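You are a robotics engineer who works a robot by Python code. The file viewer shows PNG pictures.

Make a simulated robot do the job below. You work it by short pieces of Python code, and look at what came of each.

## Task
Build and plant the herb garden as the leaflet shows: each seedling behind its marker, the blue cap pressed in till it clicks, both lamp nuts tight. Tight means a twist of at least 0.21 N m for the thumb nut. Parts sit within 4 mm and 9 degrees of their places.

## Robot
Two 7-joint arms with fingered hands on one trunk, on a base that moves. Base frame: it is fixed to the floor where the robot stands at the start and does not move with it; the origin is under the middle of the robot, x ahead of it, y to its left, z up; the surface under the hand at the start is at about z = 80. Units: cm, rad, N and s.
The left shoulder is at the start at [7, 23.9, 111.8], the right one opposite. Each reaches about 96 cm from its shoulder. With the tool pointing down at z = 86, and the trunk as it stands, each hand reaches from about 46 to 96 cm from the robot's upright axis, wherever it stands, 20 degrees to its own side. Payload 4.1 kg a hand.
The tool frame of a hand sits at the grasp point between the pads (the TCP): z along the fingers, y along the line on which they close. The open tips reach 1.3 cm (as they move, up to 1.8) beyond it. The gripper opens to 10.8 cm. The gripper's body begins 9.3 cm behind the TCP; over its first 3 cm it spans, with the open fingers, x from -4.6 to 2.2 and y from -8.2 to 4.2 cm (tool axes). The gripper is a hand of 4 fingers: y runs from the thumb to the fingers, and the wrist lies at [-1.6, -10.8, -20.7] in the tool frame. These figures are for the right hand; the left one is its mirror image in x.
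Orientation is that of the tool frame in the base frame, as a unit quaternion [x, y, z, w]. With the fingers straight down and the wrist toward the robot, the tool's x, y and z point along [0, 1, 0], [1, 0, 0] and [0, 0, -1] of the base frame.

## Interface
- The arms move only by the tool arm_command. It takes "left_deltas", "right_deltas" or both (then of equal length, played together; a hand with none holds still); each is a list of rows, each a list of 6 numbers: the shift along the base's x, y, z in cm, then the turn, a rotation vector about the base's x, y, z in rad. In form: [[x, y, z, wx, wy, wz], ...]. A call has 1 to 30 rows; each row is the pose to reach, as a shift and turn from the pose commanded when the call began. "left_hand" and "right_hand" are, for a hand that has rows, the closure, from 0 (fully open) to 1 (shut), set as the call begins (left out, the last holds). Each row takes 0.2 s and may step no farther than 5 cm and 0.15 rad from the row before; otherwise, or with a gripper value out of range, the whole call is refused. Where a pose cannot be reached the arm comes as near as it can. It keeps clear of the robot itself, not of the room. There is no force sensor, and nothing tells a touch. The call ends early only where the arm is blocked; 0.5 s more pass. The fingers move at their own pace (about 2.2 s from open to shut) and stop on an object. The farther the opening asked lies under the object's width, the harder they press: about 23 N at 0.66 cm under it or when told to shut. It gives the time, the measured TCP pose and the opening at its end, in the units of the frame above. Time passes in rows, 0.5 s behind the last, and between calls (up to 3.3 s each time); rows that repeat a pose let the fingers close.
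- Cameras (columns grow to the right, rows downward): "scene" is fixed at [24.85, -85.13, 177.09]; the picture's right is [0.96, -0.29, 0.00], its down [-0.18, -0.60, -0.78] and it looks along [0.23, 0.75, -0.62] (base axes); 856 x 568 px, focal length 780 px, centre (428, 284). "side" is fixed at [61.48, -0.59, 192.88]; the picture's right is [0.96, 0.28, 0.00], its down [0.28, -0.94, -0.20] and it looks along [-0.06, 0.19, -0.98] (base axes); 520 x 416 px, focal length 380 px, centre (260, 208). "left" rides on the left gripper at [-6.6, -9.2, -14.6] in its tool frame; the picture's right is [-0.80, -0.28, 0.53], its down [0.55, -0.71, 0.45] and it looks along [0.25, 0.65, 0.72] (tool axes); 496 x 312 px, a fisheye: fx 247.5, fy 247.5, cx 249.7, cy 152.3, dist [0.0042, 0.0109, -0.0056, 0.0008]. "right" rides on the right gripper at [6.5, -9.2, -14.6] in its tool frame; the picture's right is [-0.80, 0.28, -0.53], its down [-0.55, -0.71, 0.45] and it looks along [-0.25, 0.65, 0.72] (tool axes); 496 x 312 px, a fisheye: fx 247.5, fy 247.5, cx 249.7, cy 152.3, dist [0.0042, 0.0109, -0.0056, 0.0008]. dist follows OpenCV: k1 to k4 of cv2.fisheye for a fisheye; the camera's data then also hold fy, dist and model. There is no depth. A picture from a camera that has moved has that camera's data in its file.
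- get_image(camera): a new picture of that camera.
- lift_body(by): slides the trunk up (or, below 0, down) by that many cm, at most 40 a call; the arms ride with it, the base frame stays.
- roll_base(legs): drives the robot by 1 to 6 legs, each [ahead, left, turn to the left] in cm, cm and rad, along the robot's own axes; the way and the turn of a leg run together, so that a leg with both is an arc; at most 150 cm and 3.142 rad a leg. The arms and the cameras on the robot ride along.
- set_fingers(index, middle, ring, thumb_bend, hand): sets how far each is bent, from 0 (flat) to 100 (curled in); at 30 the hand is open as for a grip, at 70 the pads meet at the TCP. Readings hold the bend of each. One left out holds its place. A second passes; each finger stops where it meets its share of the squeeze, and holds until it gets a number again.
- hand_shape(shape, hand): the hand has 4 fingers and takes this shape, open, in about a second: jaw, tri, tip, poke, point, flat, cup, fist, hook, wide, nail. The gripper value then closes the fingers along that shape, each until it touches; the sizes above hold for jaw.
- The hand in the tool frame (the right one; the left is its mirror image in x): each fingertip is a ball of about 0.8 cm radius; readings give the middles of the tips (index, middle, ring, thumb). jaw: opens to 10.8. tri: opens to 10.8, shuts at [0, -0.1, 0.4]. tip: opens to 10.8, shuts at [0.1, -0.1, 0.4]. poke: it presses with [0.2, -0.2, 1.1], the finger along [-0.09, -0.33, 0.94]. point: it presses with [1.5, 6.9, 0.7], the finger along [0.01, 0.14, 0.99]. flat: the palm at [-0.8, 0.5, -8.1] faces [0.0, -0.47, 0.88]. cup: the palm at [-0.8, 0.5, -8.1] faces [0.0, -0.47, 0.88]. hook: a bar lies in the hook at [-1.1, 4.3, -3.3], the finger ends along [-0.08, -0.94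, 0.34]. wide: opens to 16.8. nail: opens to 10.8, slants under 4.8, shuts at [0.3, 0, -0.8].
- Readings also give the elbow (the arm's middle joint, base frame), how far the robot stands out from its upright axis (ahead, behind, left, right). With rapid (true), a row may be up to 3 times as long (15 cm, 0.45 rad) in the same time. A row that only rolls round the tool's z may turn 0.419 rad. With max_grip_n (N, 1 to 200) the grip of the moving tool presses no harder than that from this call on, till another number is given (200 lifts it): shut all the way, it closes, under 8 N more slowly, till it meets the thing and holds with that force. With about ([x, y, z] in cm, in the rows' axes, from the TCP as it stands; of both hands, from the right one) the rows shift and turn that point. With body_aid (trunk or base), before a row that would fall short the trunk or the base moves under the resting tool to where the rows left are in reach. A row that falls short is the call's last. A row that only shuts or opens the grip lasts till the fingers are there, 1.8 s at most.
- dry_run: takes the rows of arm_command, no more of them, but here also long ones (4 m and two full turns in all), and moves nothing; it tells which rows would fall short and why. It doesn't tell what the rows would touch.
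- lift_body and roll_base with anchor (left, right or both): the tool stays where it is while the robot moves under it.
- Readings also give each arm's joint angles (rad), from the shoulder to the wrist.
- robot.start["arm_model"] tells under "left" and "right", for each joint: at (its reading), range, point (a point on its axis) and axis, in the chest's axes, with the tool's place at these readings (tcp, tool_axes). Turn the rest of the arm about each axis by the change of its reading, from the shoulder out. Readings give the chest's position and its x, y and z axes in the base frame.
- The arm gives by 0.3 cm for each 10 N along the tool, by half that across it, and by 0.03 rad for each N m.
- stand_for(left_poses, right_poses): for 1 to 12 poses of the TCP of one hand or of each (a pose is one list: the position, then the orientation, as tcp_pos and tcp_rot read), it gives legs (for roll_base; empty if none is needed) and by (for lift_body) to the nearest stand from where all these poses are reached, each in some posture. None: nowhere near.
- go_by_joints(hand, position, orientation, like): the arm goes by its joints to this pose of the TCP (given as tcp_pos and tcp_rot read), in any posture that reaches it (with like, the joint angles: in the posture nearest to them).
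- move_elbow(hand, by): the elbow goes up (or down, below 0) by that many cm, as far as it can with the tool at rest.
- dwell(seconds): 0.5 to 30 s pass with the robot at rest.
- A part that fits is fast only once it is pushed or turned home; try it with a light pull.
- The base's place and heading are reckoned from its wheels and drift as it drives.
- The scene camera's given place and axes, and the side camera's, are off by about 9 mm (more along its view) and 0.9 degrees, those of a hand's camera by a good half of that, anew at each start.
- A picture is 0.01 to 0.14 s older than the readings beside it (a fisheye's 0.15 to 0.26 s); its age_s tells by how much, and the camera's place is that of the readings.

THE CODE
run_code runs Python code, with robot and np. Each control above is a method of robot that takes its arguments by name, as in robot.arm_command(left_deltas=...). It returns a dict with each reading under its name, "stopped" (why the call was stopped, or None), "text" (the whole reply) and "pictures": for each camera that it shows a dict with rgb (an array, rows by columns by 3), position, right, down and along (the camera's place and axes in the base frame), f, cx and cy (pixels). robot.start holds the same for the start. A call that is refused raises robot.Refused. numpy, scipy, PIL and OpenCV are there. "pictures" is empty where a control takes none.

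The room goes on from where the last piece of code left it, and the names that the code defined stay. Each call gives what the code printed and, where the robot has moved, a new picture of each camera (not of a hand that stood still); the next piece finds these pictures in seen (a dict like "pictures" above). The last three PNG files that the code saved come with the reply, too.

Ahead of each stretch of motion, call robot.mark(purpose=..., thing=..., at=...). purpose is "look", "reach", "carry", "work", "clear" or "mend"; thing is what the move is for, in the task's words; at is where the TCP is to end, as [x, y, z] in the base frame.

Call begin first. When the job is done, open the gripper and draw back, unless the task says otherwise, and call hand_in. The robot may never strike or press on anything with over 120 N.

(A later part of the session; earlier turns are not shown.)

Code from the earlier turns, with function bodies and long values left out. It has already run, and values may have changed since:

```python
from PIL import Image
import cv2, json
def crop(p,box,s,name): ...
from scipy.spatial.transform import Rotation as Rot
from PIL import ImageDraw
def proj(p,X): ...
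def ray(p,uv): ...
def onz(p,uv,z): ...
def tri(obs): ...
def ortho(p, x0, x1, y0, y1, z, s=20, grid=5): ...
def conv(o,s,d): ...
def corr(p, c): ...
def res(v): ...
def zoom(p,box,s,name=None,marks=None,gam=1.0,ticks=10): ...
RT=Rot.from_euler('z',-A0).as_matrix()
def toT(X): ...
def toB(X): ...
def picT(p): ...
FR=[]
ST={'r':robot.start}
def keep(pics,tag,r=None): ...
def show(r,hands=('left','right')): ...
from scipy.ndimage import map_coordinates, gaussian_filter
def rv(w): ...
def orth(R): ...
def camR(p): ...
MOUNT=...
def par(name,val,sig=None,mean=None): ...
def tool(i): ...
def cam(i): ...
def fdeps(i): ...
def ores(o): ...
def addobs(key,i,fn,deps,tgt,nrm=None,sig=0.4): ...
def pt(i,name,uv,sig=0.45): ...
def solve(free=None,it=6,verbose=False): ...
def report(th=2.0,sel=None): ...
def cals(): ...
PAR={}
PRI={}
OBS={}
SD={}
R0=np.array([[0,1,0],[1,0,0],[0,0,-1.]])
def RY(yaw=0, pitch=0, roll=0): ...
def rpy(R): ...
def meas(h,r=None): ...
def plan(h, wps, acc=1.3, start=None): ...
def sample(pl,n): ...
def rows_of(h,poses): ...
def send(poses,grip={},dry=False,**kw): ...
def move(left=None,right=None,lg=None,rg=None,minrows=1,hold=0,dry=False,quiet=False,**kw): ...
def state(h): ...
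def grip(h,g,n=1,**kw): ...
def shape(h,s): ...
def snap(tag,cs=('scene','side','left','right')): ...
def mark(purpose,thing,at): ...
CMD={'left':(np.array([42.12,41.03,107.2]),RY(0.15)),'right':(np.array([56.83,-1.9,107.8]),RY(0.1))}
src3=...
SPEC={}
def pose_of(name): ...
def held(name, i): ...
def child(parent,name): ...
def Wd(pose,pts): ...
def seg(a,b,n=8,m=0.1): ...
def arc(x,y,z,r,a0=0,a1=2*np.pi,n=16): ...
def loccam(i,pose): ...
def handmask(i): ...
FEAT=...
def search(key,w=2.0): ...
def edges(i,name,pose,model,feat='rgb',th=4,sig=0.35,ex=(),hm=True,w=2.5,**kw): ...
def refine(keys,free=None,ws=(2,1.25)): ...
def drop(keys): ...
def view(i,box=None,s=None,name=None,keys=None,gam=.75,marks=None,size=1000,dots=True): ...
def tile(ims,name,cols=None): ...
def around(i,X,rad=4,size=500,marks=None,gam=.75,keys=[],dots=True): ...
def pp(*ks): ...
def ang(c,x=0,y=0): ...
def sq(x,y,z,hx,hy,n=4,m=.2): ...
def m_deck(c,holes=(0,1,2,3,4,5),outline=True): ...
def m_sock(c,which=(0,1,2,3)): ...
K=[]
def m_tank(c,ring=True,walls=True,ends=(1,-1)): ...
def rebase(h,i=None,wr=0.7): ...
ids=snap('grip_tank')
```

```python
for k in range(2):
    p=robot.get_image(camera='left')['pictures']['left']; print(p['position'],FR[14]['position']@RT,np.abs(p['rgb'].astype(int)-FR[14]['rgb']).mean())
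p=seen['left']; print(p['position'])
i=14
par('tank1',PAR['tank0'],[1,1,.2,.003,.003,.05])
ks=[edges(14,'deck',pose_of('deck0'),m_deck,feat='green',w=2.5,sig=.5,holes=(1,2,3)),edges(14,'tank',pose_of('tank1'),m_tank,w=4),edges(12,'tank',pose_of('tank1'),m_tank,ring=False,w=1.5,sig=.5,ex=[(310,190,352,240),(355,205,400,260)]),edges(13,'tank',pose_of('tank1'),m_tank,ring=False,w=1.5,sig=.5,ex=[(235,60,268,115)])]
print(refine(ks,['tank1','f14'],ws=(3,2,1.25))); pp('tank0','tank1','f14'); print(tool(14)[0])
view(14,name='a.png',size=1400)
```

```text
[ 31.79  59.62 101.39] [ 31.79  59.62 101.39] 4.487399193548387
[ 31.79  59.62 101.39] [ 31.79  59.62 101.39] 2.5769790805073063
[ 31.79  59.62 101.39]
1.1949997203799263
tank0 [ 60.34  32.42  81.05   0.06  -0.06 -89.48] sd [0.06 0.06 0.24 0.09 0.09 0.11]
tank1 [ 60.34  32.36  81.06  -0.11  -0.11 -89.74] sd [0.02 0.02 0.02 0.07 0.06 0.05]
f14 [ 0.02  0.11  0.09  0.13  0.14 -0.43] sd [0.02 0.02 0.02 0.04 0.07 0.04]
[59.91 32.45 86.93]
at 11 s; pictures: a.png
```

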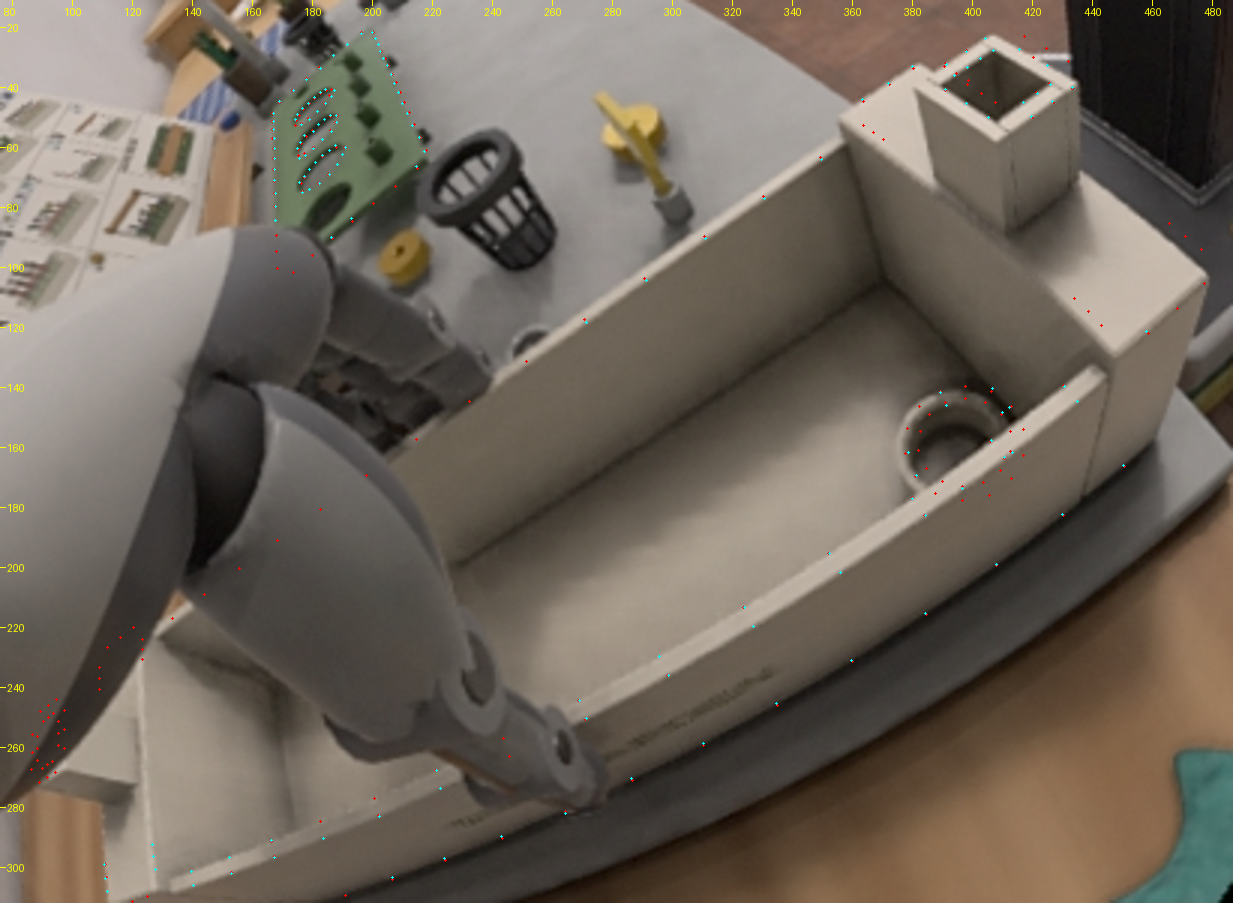

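```python
def tool(i):
    f=FR[i]
    if 'T1' not in f:
        m,Rm=MOUNT[f['cam']]; R=camR(f).T@Rm; t=f['position']-R@m
        R=rv(.5*Rot.from_matrix(f['rot']@R.T).as_rotvec())@R; f['T1']=(.5*(t+f['tcp']),R)
    t,R=f['T1']; k='f%d'%i
    if k not in PAR: par(k,np.zeros(6),[.06,.06,.06,.002,.002,.002])
    e=PAR[k]; t=t+e[:3]; R=rv(e[3:])@R
    if f['tag']=='start':
        o=PAR['odo']; Rz=rv([0,0,o[2]]); t=Rz@t+[o[0],o[1],0]; R=Rz@R
    return t,R
for k in list(PAR):
    if k[0]=='f' and k[1:].isdigit(): PRI[k]=(np.zeros(6),np.array([.07,.07,.07,.002,.002,.002]))
def snap(tag,cs=('scene','side','left','right'),n=3):
    pics={}
    for c in cs:
        ps=[robot.get_image(camera=c)['pictures'][c] for k in range(n)]
        p=dict(ps[-1]); p['rgb']=np.round(np.mean([q['rgb'] for q in ps],0)).astype('u1'); pics[c]=p
    ids=keep(pics,tag); ST['ids']={**ST.get('ids',{}),**ids}; print(tag,ids); return ids
PAR['f14'][:]=0; PAR['f14'][0]=-.12; PAR['tank1'][:]=PAR['tank0']
for k in ks: search(k,2.5)
print(refine(ks,['tank1','f14'],ws=(2.5,2,1.25)))
print(refine(K+ks,None,ws=(1.25,1.0))); pp('tank0','tank1','tdim','deck0','ddim'); cals(); report(1.6)
pp('f1','f2','f5','f6','f10','f11','f14'); print(tool(14)[0])
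view(14,name='a.png',size=1000)
```

```text
1.14399384686317
0.8115793616655882
tank0 [ 60.32  32.27  81.11   0.06  -0.08 -89.45] sd [0.07 0.07 0.15 0.08 0.08 0.11]
tank1 [ 60.33  32.28  81.04   0.04   0.05 -89.51] sd [0.07 0.07 0.15 0.09 0.09 0.12]
tdim [ 17.12   4.96   7.19  13.97   6.73   0.44  15.5    1.27   0.84  10.08  -2.22 -11.52   1.65   1.28   2.02] sd [0.04 0.01 0.04 0.03 0.03 0.01 0.03 0.01 0.01 0.04 0.04 0.04 0.02 0.01 0.11]
deck0 [64.53 -8.69 83.44 -0.06  0.23 -0.05] sd [0.09 0.09 0.16 0.07 0.12 0.11]
ddim [  5.61  13.82   0.3    1.38  10.75   5.78   2.09  -3.42   1.45   0.7    0.31   2.19 -11.56   0.81  -2.2  -11.56   0.7 ] sd [0.01 0.03 0.02 0.01 0.02 0.01 0.01 0.02 0.03 0.3  0.01 0.02 0.03 0.01 0.02 0.03 0.01]
scene [-0.84 -0.04 -0.19  0.46 -0.07 -0.3 ] sd [0.3  0.25 0.32 0.08 0.11 0.09]
side [-0.09 -0.45 -0.21 -0.04  0.22 -0.12] sd [0.28 0.28 0.26 0.14 0.14 0.11]
left [-0.07  0.37 -0.25  0.43  0.28 -0.13] sd [0.1  0.09 0.13 0.1  0.09 0.1 ]
right [-0.32 -0.14 -0.4   0.31 -0.08 -0.02] sd [0.13 0.12 0.14 0.12 0.11 0.11]
(0, 'cap') rms px 0.89 [-1.   0.7]
(3, 'flo') rms px 1.70 [0.5 2.4]
(3, 'postR') rms px 1.70 [2.4 0.5]
(3, 'tNR') rms px 0.98 [1.3 0.5]
(10, 'matFL') rms px 1.08 [-1.5 -0.4]
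f1 [-0.02  0.02  0.    0.04 -0.02 -0.02] sd [0.06 0.06 0.05 0.09 0.1  0.09]
f2 [ 0.02 -0.03  0.    0.09 -0.06  0.07] sd [0.06 0.06 0.06 0.08 0.1  0.09]
f5 [-0.04  0.01 -0.   -0.02 -0.02  0.06] sd [0.06 0.06 0.05 0.09 0.09 0.08]
f6 [-0.06 -0.02  0.07 -0.1  -0.06  0.02] sd [0.06 0.06 0.05 0.08 0.09 0.07]
f10 [ 0.13 -0.13 -0.12 -0.07  0.08 -0.05] sd [0.05 0.05 0.04 0.08 0.09 0.07]
f11 [ 0.06  0.   -0.   -0.02 -0.01 -0.01] sd [0.06 0.06 0.06 0.08 0.1  0.08]
f14 [-0.09  0.12  0.04  0.09 -0.   -0.1 ] sd [0.05 0.05 0.05 0.08 0.09 0.07]
[59.7  32.45 86.89]
at 11 s; pictures: a.png
```

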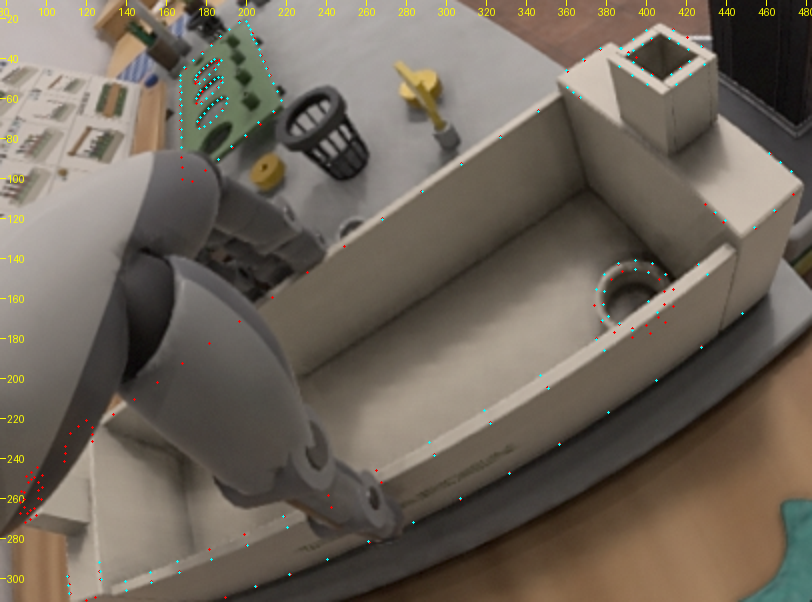

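```python
CMD['left']=(np.array([59.66,32.38,86.88]),RY(-89.6))
move(left=[((59.66,32.38,103.5),None,4),((49.1,-8.9,103.5),0.0),((49.1,-8.9,88),0.0)],dry=True)
mark('carry','tank',(59.66,32.38,92))
move(left=[((59.66,32.38,92),None,2)])
ids=snap('tank_up',('scene','left'))
par('tankH',[0.17,0.63,-5.85,0,0,0],[1,1,1,.1,.1,.1])
k=[edges(ids['left'],'tankH',held('tankH',ids['left']),m_tank,w=4)]
print(refine(k,['tankH'],ws=(3,2,1.25))); pp('tankH'); view(ids['left'],name='a.png',size=1000)
```

```text
23 rows: every row is in reach
left fingertips at the last pose, as now bent (base frame): [[54.4, 13.5, 87.6], [53.4, 15.2, 87.6], [52.7, 16.8, 88.0], [43.6, 10.3, 87.7]]
4 rows
left at [59.8  32.33 91.89] rpy [ -0.2    0.16 -89.51] err [ 0.14 -0.05 -0.11] [0.16 0.2  0.09] open 10.04 bend [30.0, 33.0, 33.0, 35.0] t 13.3
tank_up {'scene': 16, 'left': 17}
1.3369230966886996
tankH [-0.13  0.78 -5.63  0.94  0.81 -0.32] sd [0.01 0.01 0.01 0.07 0.07 0.04]
at 13 s; pictures: scene, left, side, a.png
```

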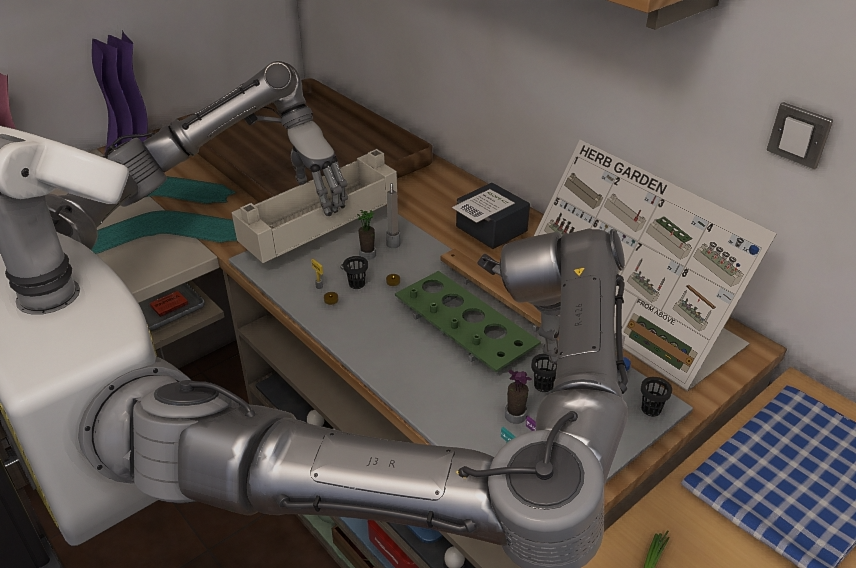

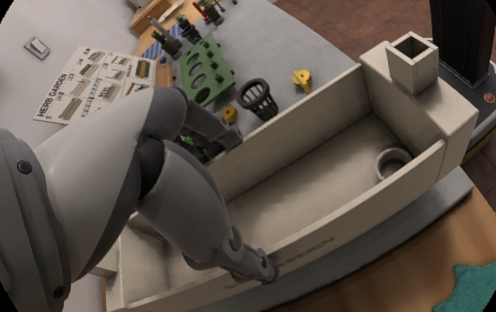

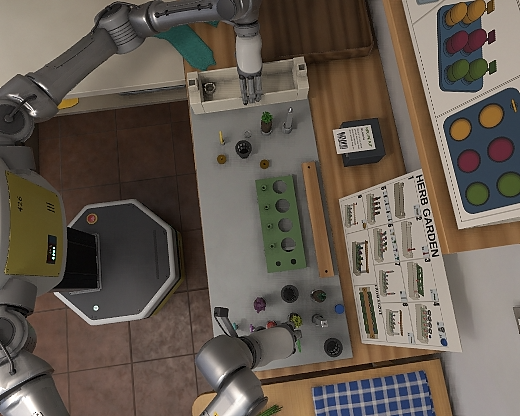

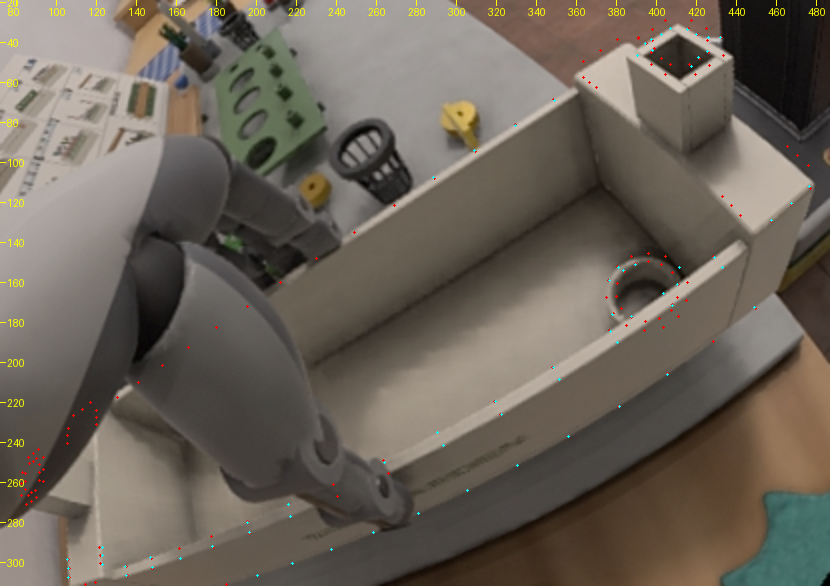

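```python
drop(k)
mark('carry','tank',(49.4,-8.9,86.85))
move(left=[((59.66,32.38,104.5),None,4,3),((49.4,-8.9,104.5),0.0,4.2,6),((49.4,-8.9,89.5),0.0,3.5,1),((49.4,-8.9,87.6),0.0,1.0)])
ids=snap('tank_over')
```

```text
24 rows
left at [49.44 -8.9  87.64] rpy [-0.1  -0.06 -0.17] err [0.04 0.   0.04] [-0.1  -0.06 -0.17] open 10.06 bend [30.0, 34.0, 34.0, 35.0] t 19.3
tank_over {'scene': 18, 'side': 19, 'left': 20, 'right': 21}
at 19 s; pictures: scene, left, side
```

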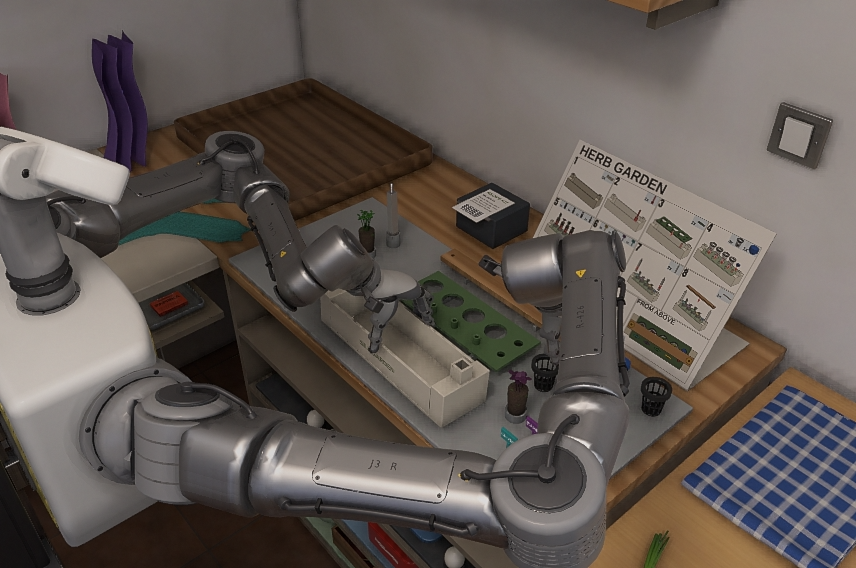

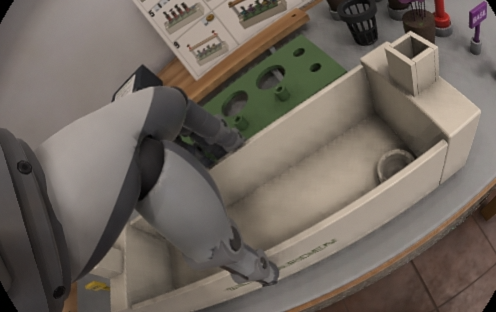

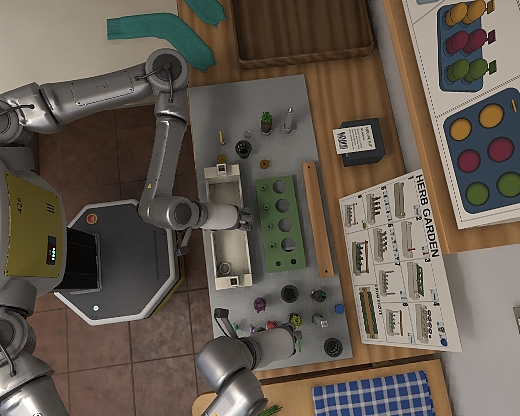

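```python
move(left=[((49.4,-8.9,86.8),0.0,.5)])
mark('clear','tank',(60,3,98))
grip('left',0.25)
move(left=[((49.4,-8.9,96),0,3,4),((60,3,98),0)])
ids=snap('tank_set')
tile([around(21,(58,-36.9,85.5),6,600),around(4,(58,-36.9,85.5),6,600),around(20,(58,-36.9,85.5),7,600),around(7,(58,-36.9,85.5),6,600)],'a.png',2)
```

```text
2 rows
left at [49.29 -8.92 87.28] rpy [-0.07 -0.32 -0.01] err [-0.11 -0.02  0.48] [-0.07 -0.32 -0.01] open 10.05 bend [30.0, 34.0, 34.0, 35.0] t 20.2
left at [49.42 -8.96 86.91] rpy [-0.19  0.29 -0.08] err [ 0.02 -0.06  0.11] [-0.19  0.29 -0.08] open 13.7 bend [25.0, 26.0, 25.0, 0.0] t 21.5
  tips [[-0.92, 7.25, -0.21], [0.96, 7.03, -0.02], [2.79, 7.14, -0.49], [0.85, -7.15, -0.36]]
10 rows
left at [60.2   3.05 97.83] rpy [-0.09  0.35 -0.08] err [ 0.2   0.05 -0.17] [-0.09  0.35 -0.08] open 12.71 bend [27.0, 26.0, 25.0, 3.0] t 24.0
tank_set {'scene': 22, 'side': 23, 'left': 24, 'right': 25}
at 24 s; pictures: scene, left, side, a.png
```

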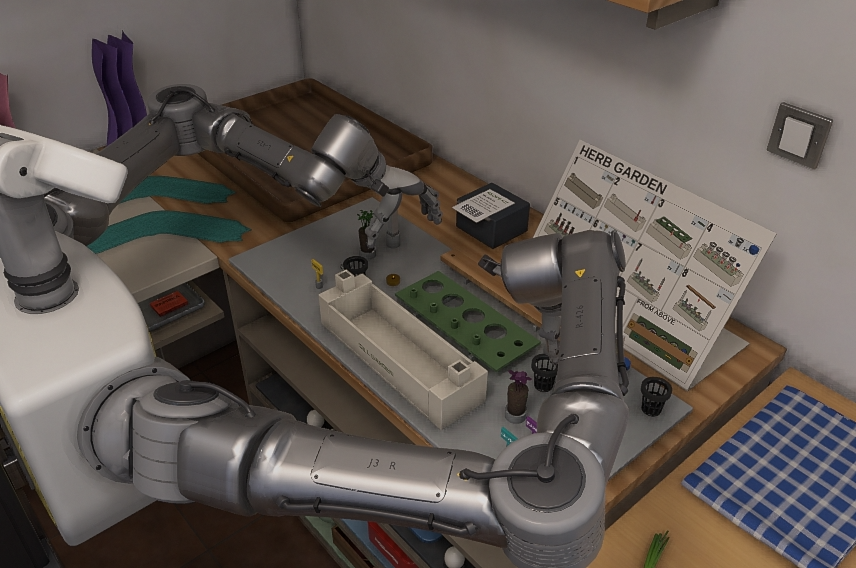

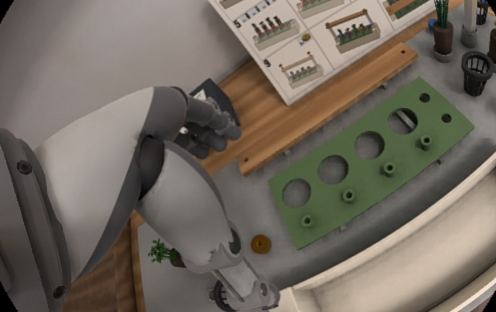

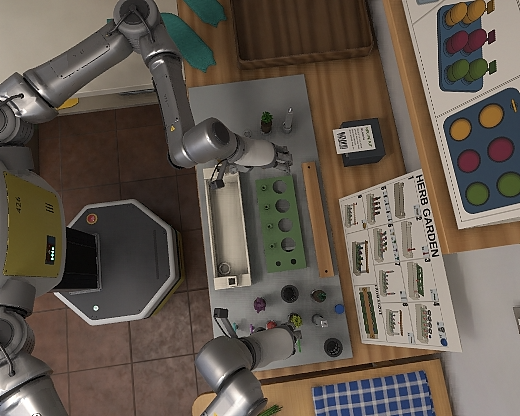

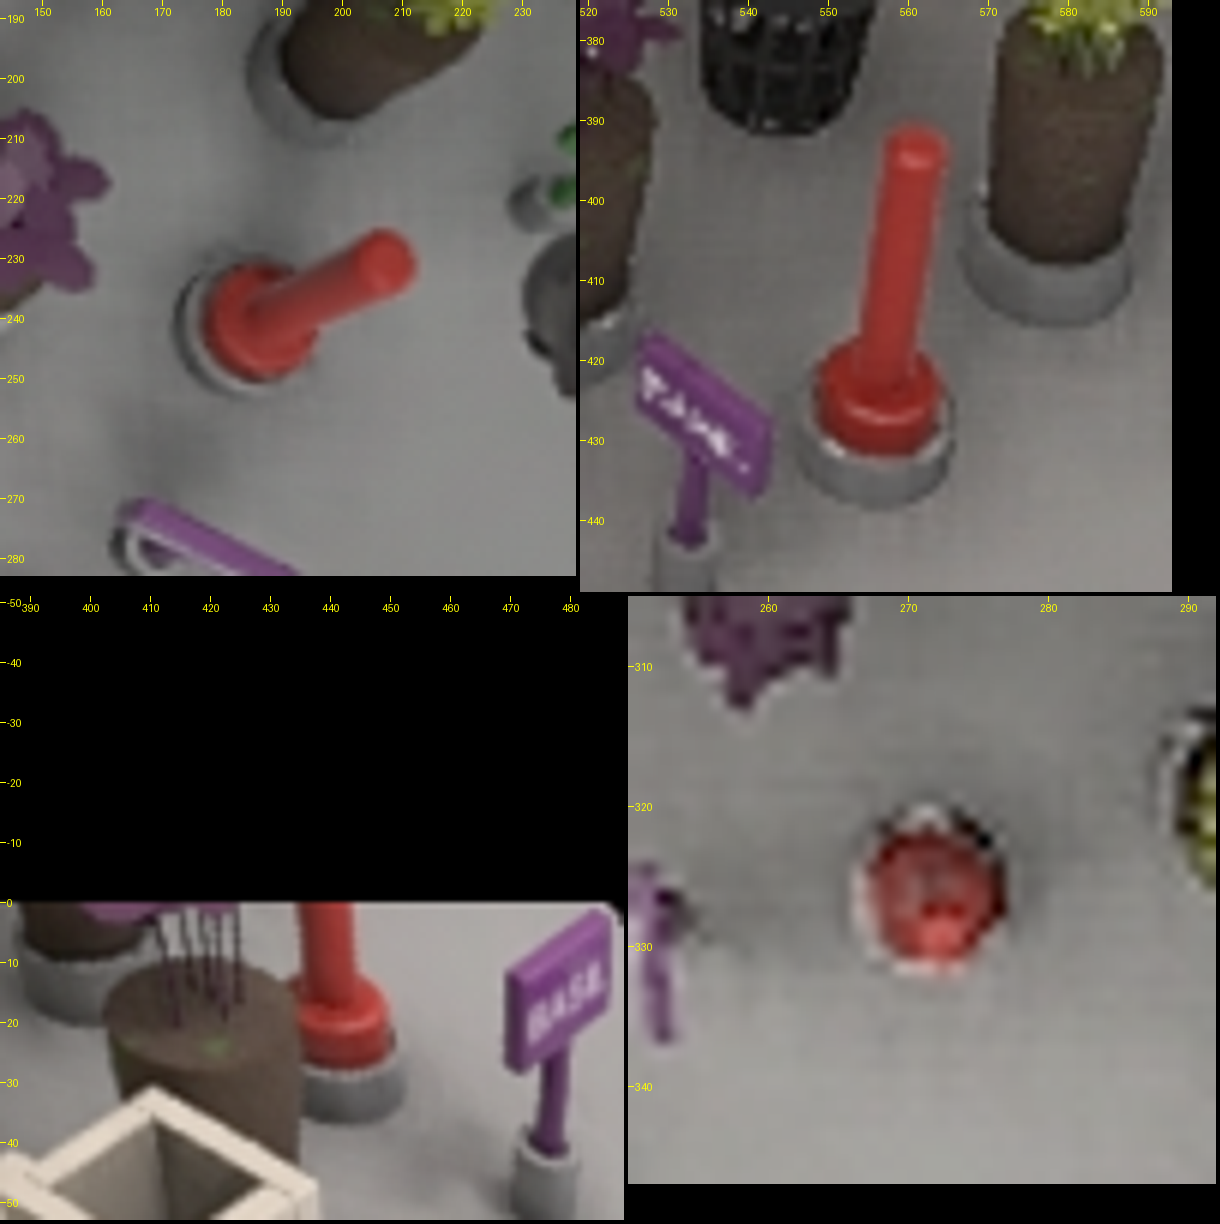

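```python
src4='''
def m_rev(c,dim=None,prims=None):
    d0=PAR[dim]; a=ang(c); D=np.hypot(c[0],c[1]); L=[]
    for p in prims(d0):
        if p[0]=='side':
            _,z0,r0,z1,r1=p[:5]; rc=r0+(r1-r0)*(c[2]-z0)/(z1-z0); L.append(np.arccos(np.clip(rc/D,-1,1)) if abs(rc)<D*.9 else None)
        else: L.append(0)
    def f():
        o=[]
        for p,ph in zip(prims(PAR[dim]),L):
            if p[0]=='side':
                if ph is None: continue
                _,z0,r0,z1,r1=p[:5]; n=p[5] if len(p)>5 else 6
                for s in (1,-1):
                    e=np.array([np.cos(a+s*ph),np.sin(a+s*ph)]); o.append(seg((*(e*r0),z0),(*(e*r1),z1),n,.08))
            else:
                z,r=p[1:3]; n=p[3] if len(p)>3 else 8; h=p[4] if len(p)>4 else 1.45
                if p[0]=='near': o.append(arc(0,0,z,r,a-h,a+h,n))
                elif p[0]=='far': o.append(arc(0,0,z,r,a+np.pi-h,a+np.pi+h,n))
                else: o.append(arc(0,0,z,r,n=n))
        return o
    return f,[dim]
def m_float(c,top=True,bulb=True,zs=(4.2,8.4)):
    def pr(d):
        H,rs,hb,rb=d; o=[('side',zs[0],rs,min(zs[1],H-.3),rs,8)]
        if top: o+=[('far',H,rs-.04,5,1.3)]
        if bulb: o+=[('side',1.3,rb,hb,rb,3)]
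        if bulb=='all': o+=[('near',0,rb,8)]
        return o
    return m_rev(c,'fdim',pr)
'''
exec(src4)
drop([(3,'flo'),(3,'postR')])
pt(7,'flo',(272.2,328.8))
par('tank2',[49.2,-8.2,81.08,0,0,0],[2,2,.1,.003,.003,.1])
ks=[edges(22,'tank',pose_of('tank2'),m_tank,ring=False,w=3,sig=.5),edges(23,'tank',pose_of('tank2'),m_tank,ring=False,w=2,sig=.5,ex=[(205,160,232,195)])]
print(refine(ks,['tank2'],ws=(2.5,1.5))); pp('tank2')
k2=[edges(24,'deck',pose_of('deck0'),m_deck,feat='green',w=2.5),edges(24,'sock',pose_of('deck0'),m_sock,w=1.5),edges(25,'deck',pose_of('deck0'),m_deck,feat='green',w=2.5)]
refine(k2,['f24','f25'])
k2+=[edges(24,'tank',pose_of('tank2'),m_tank,ring=False,w=2.5),edges(25,'tank',pose_of('tank2'),m_tank,ring=False,w=2.5,ends=(-1,))]
par('fdim',[8.9,.5,2.2,1.15],.4); par('float0',[58,-37,81.08,0,0,0],[2,2,.03,.015,.015,.001])
k3=[edges(i,'float',pose_of('float0'),m_float,feat='red',w=2.5,sig=.3) for i in (21,25,4)]+[edges(20,'float',pose_of('float0'),m_float,feat='red',w=2,top=False,sig=.5,ex=[(420,0,436,40)])]
refine(k3,['float0','fdim'])
print(refine(ks+k2+k3,None,ws=(1.5,1.25))); pp('tank2','float0','fdim','deck0','flo','f24','f25','f21','f20'); cals()
view(25,name='a.png',size=1100); tile([around(i,(58,-36.9,85.5),6,500,keys=k3) for i in (21,4)]+[view(22,size=700),view(23,size=600)],'b.png',2)
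```

```text
1.350805283232356
tank2 [49.3  -8.14 81.23 -0.06 -0.38 -0.65] sd [0.02 0.02 0.02 0.06 0.12 0.06]
0.793969582143008
tank2 [49.23 -8.07 81.13 -0.05 -0.16 -0.46] sd [0.06 0.06 0.08 0.08 0.12 0.09]
float0 [ 58.05 -37.08  81.08  -0.05  -0.12  -0.  ] sd [0.09 0.09 0.03 0.18 0.24 0.06]
fdim [8.84 0.54 2.2  1.17] sd [0.1  0.01 0.4  0.01]
deck0 [64.56 -8.6  83.33 -0.1   0.31  0.05] sd [0.06 0.06 0.09 0.06 0.12 0.08]
flo [ 58.04 -37.    89.87] sd [0.1  0.1  0.13]
f24 [-0.06 -0.18 -0.13  0.03  0.14 -0.13] sd [0.05 0.05 0.04 0.08 0.09 0.07]
f25 [-0.01  0.07  0.07  0.04  0.02 -0.03] sd [0.04 0.04 0.04 0.07 0.09 0.07]
f21 [ 0.05  0.07  0.01  0.02 -0.02 -0.  ] sd [0.04 0.04 0.06 0.11 0.11 0.11]
f20 [ 0.06  0.04  0.    0.01 -0.02  0.13] sd [0.05 0.06 0.06 0.11 0.11 0.1 ]
scene [-0.79  0.1  -0.11  0.49 -0.12 -0.38] sd [0.23 0.18 0.24 0.07 0.08 0.07]
side [-0.34 -0.25  0.01  0.09  0.35 -0.25] sd [0.24 0.25 0.19 0.12 0.12 0.08]
left [ 0.12  0.44 -0.17  0.35  0.22 -0.22] sd [0.07 0.07 0.09 0.08 0.08 0.08]
right [-0.44 -0.29 -0.36  0.26 -0.11 -0.15] sd [0.1  0.08 0.1  0.09 0.09 0.09]
at 24 s; pictures: a.png, b.png
```

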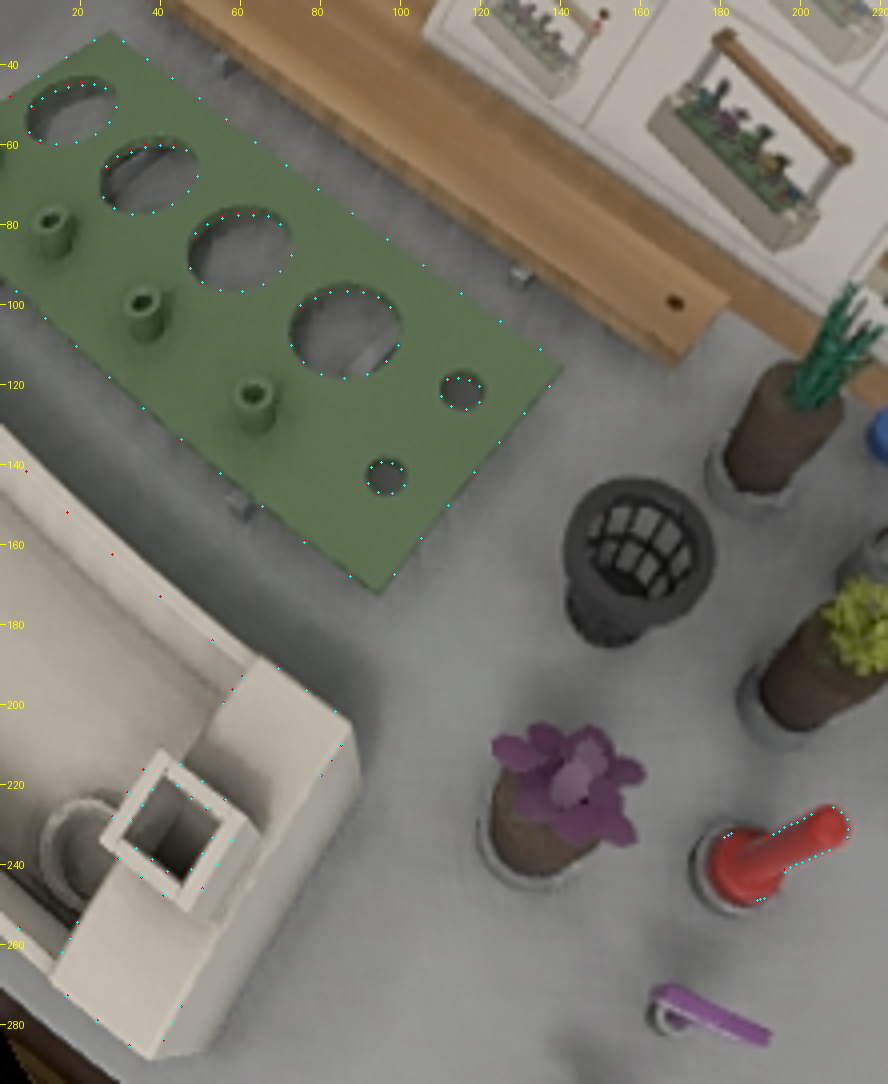

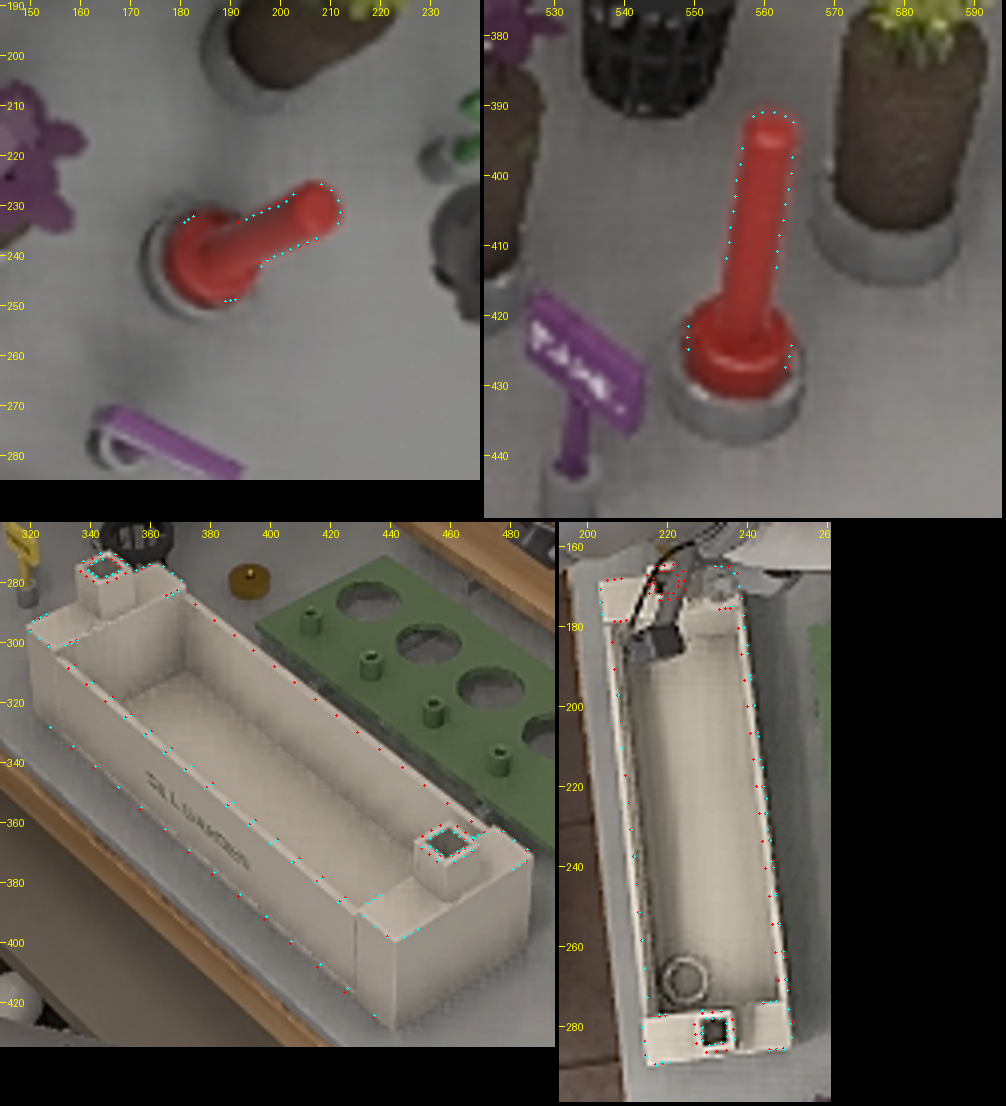

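```python
for i in (11,21,25): print(tool(i)[0],rpy(tool(i)[1]))
rebase('right',25); rebase('left',24)
mark('reach','float',(57.9,-37.08,89.45))
move(right=[((57.9,-37.08,93),0,2.5,2),((57.9,-37.08,89.45),0,1.5)])
ids=snap('at_float',('right',))
i=ids['right']
k=[edges(i,'float',pose_of('float0'),m_float,feat='red',w=3,zs=(3.5,7))]
t,R=tool(i); tips=t+FR[i]['tips']@R.T; print(tips)
view(i,(150,90,330,270),6,'a.png',marks=[(tips,(0,255,0))])
```

```text
[ 58.17 -37.03  99.08] [-0.18  0.17  0.02]
[ 58.25 -37.09  98.9 ] [-0.03  0.21  0.06]
[ 58.18 -37.06  99.02] [-0.02  0.18  0.05]
rebase right [-0.04 -0.14 -0.05] [0.1  0.06 0.06]
rebase left [ 0.14 -0.17 -0.17] [-0.08  0.57 -0.22]
7 rows
right at [ 57.78 -37.21  89.52] rpy [0.03 0.16 0.08] err [-0.12 -0.13  0.07] [0.03 0.16 0.08] open 3.5 bend [57.0, 57.0, 95.0, 56.0] t 26.3
at_float {'right': 26}
[[ 60.19 -36.31  88.91]
 [ 60.33 -38.07  89.08]
 [ 57.1  -39.9   95.46]
 [ 55.21 -37.47  89.17]]
at 26 s; pictures: scene, right, side, a.png
```

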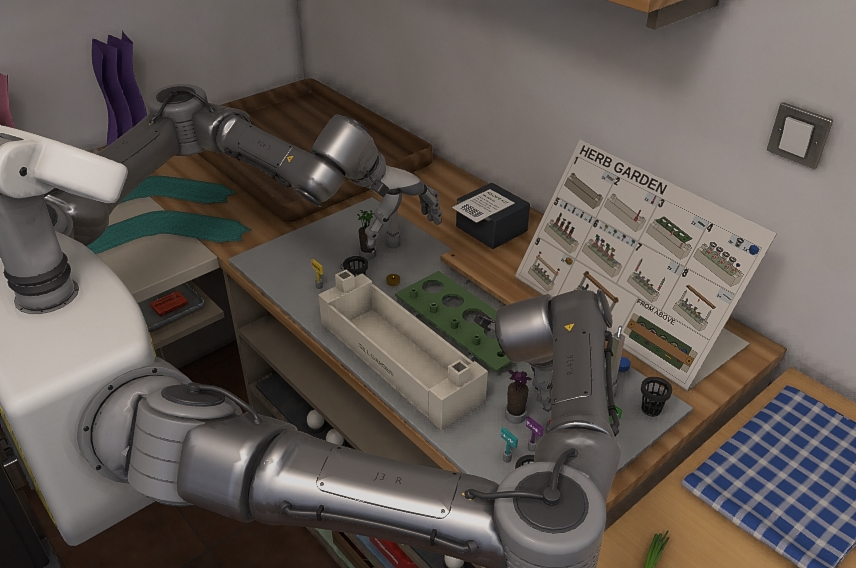

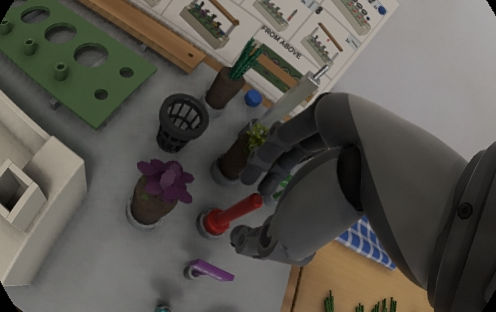

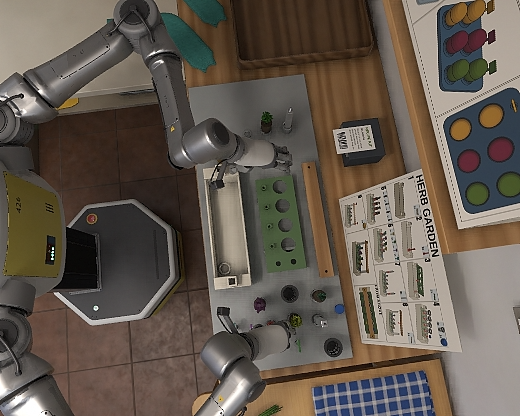

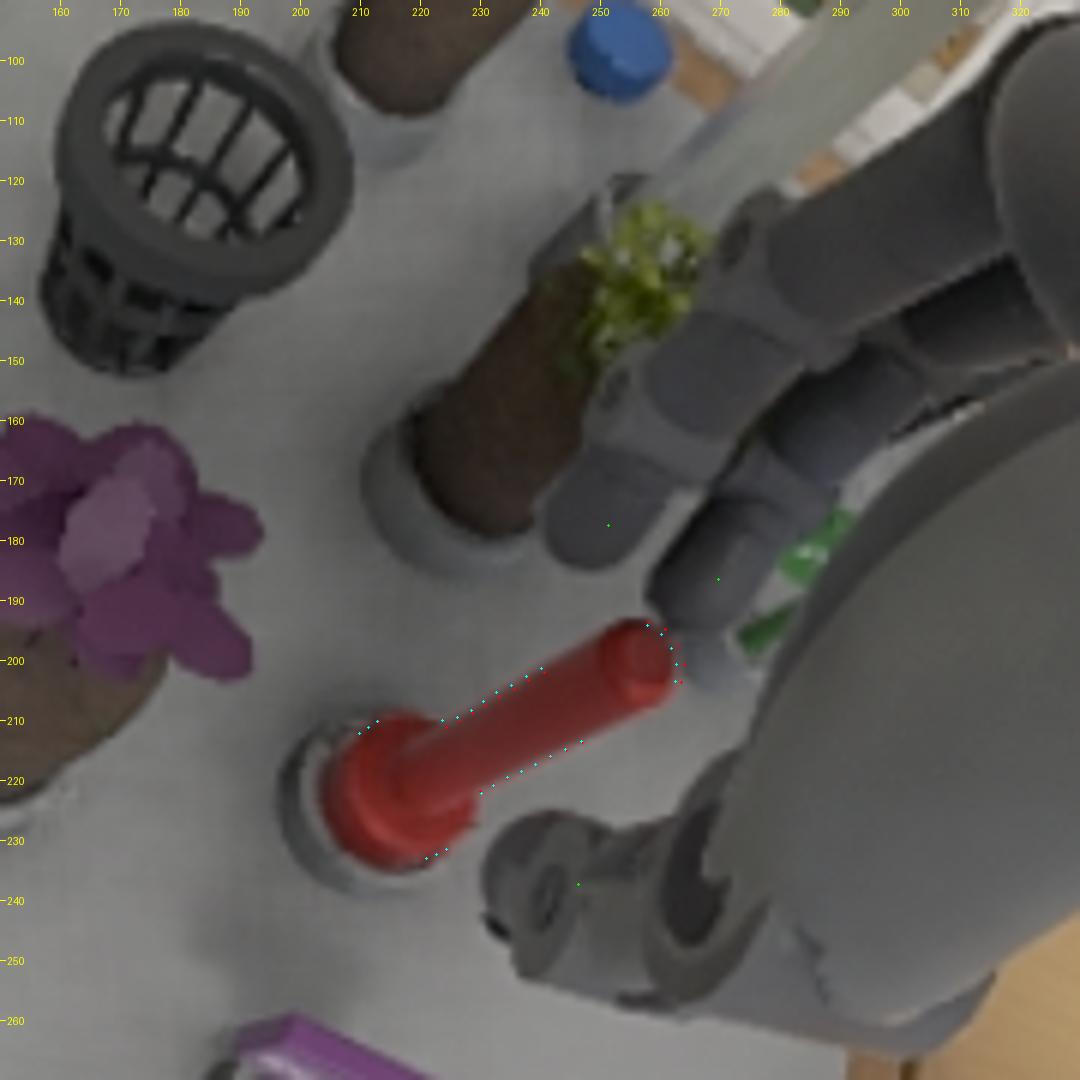

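```python
k+=[edges(26,'deck',pose_of('deck0'),m_deck,feat='green',w=2.5),edges(26,'tank',pose_of('tank2'),m_tank,ring=False,w=2.5,ends=(-1,))]
refine(k,['f26']); print(refine(k,None,ws=(1.25,))); pp('tank2','float0','f26'); cals(); print(tool(26)[0])
grip('right',1.0,max_grip_n=10)
ids=snap('float_grip',('right',)); i=ids['right']
t,R=tool(i); tips=t+FR[i]['tips']@R.T
view(i,(150,90,330,270),5,'a.png',marks=[(tips,(0,255,0)),(Wd(pose_of('float0'),np.concatenate(SPEC[(26,'float')]['curves']())),(255,255,0))])
```

```text
0.8122581766229093
tank2 [49.22 -8.06 81.12 -0.01 -0.13 -0.45] sd [0.06 0.06 0.08 0.08 0.1  0.09]
float0 [ 58.04 -37.09  81.08  -0.11  -0.06  -0.  ] sd [0.09 0.09 0.03 0.17 0.23 0.06]
f26 [ 0.02 -0.04  0.05  0.04 -0.    0.02] sd [0.03 0.03 0.04 0.07 0.08 0.06]
scene [-0.84  0.18 -0.16  0.53 -0.1  -0.39] sd [0.23 0.17 0.23 0.07 0.08 0.07]
side [-0.36 -0.22 -0.02  0.1   0.36 -0.25] sd [0.24 0.24 0.19 0.12 0.12 0.08]
left [ 0.11  0.43 -0.19  0.34  0.22 -0.22] sd [0.07 0.07 0.09 0.08 0.08 0.08]
right [-0.4  -0.29 -0.37  0.26 -0.14 -0.14] sd [0.1  0.08 0.09 0.09 0.09 0.08]
[ 57.77 -37.28  89.55]
right at [ 57.79 -37.22  89.5 ] rpy [0.03 0.16 0.08] err [-0.11 -0.14  0.05] [0.03 0.16 0.08] open 0.31 bend [70.0, 70.0, 96.0, 67.0] t 28.0
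  tips [[0.92, 0.65, 0.53], [-0.98, 0.73, 0.38], [-2.71, -0.67, -6.17], [0.08, -1.19, 0.36]]
float_grip {'right': 27}
at 28 s; pictures: scene, right, side, a.png
```

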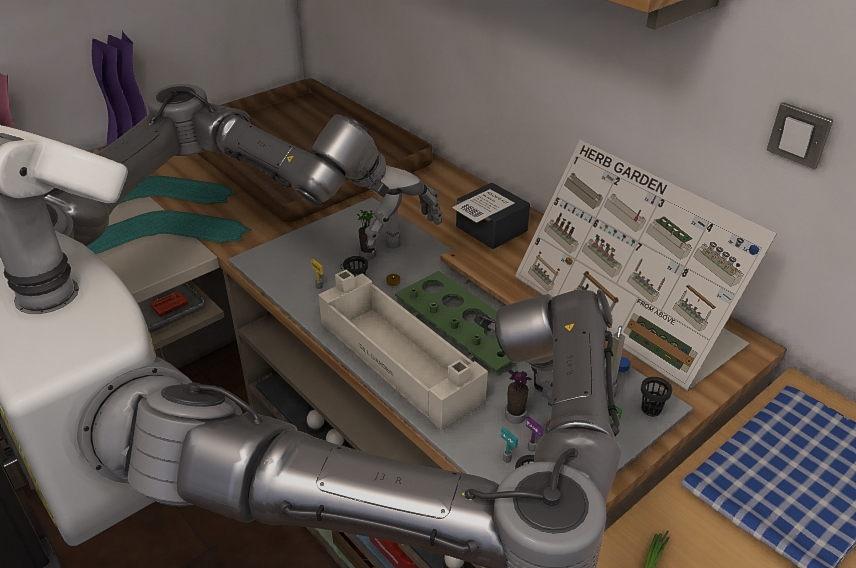

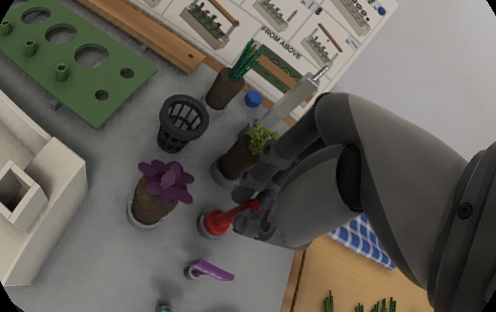

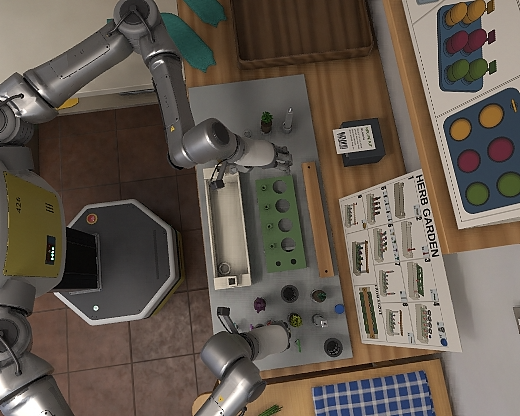

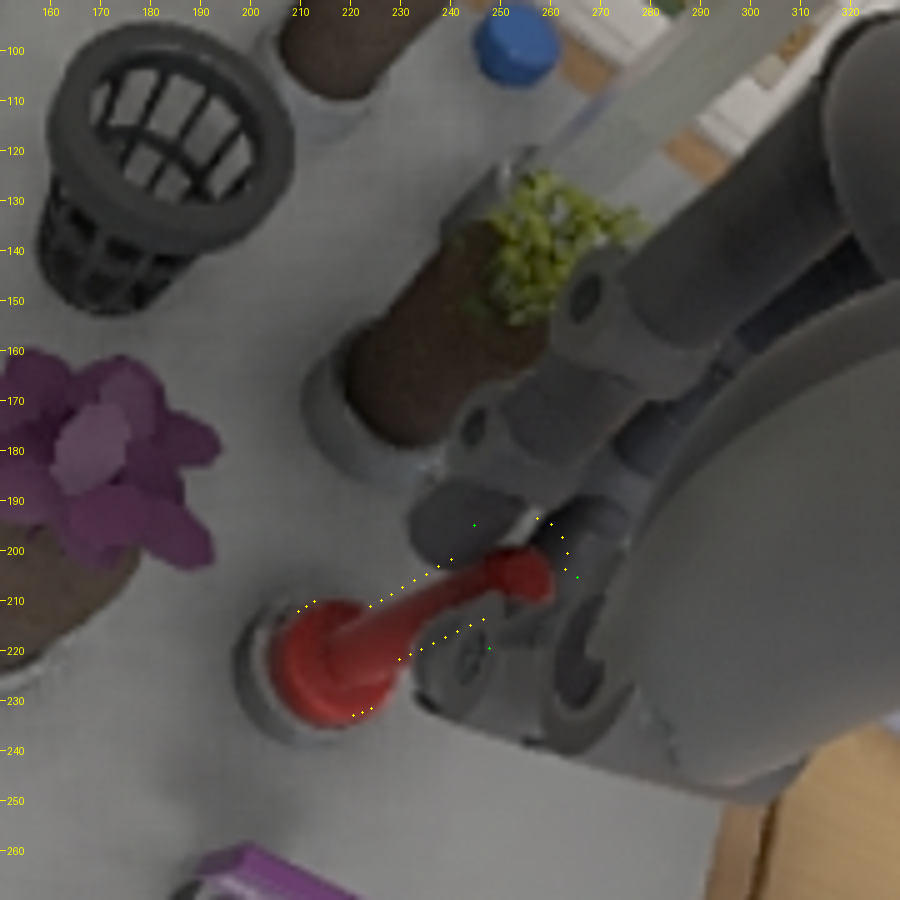

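```python
CMD['right']=(tool(26)[0].copy(),CMD['right'][1])
d=PAR['tdim']; ring=Wd(pose_of('tank2'),[d[10],d[11],0]); print(ring)
p0=CMD['right'][0]; tg=np.r_[ring[:2]-[.27,.19],94.0]
mark('carry','float',(*tg[:2],90))
move(right=[((*p0[:2],92),None,1.5,1),((*p0[:2],103),None,4,3.5),((*tg[:2],103),None,4,3.5),(tg,None,3)])
ids=snap('float_over',('right','scene','side')); i=ids['right']
par('floatH',[.27,.19,-8.45,0,np.radians(-2.7),0],[1,1,.15,.1,.1,.001])
k=[edges(i,'tank',pose_of('tank2'),m_tank,ring=False,w=2.5,ends=(-1,)),edges(i,'deck',pose_of('deck0'),m_deck,feat='green',w=2,holes=(2,3,4,5),outline=False)]
refine(k,['f%d'%i]); pp('f%d'%i)
k2=[edges(i,'floatH',held('floatH',i),m_float,feat='red',w=3,zs=(3.5,6),top=False,bulb='all',hm=False)]
refine(k2,['floatH']); pp('floatH')
view(i,(60,60,360,312),4,'a.png')
tile([around(ids['scene'],tg-[0,0,4],7,600),around(ids['side'],tg-[0,0,4],7,600)],'b.png')
```

```text
[ 46.9  -19.56  81.12]
16 rows
right at [ 46.6  -19.74  94.17] rpy [-0.03  0.25  0.08] err [-0.04  0.01  0.17] [-0.03  0.25  0.08] open 0.45 bend [70.0, 70.0, 100.0, 67.0] t 31.7
float_over {'right': 28, 'scene': 29, 'side': 30}
f28 [0.05 0.07 0.11 0.22 0.13 0.04] sd [0.01 0.02 0.03 0.08 0.05 0.04]
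floatH [ 0.09 -0.07 -8.49 -6.84 -7.72 -0.  ] sd [0.05 0.04 0.14 0.86 1.3  0.06]
at 32 s; pictures: scene, right, side, a.png, b.png
```

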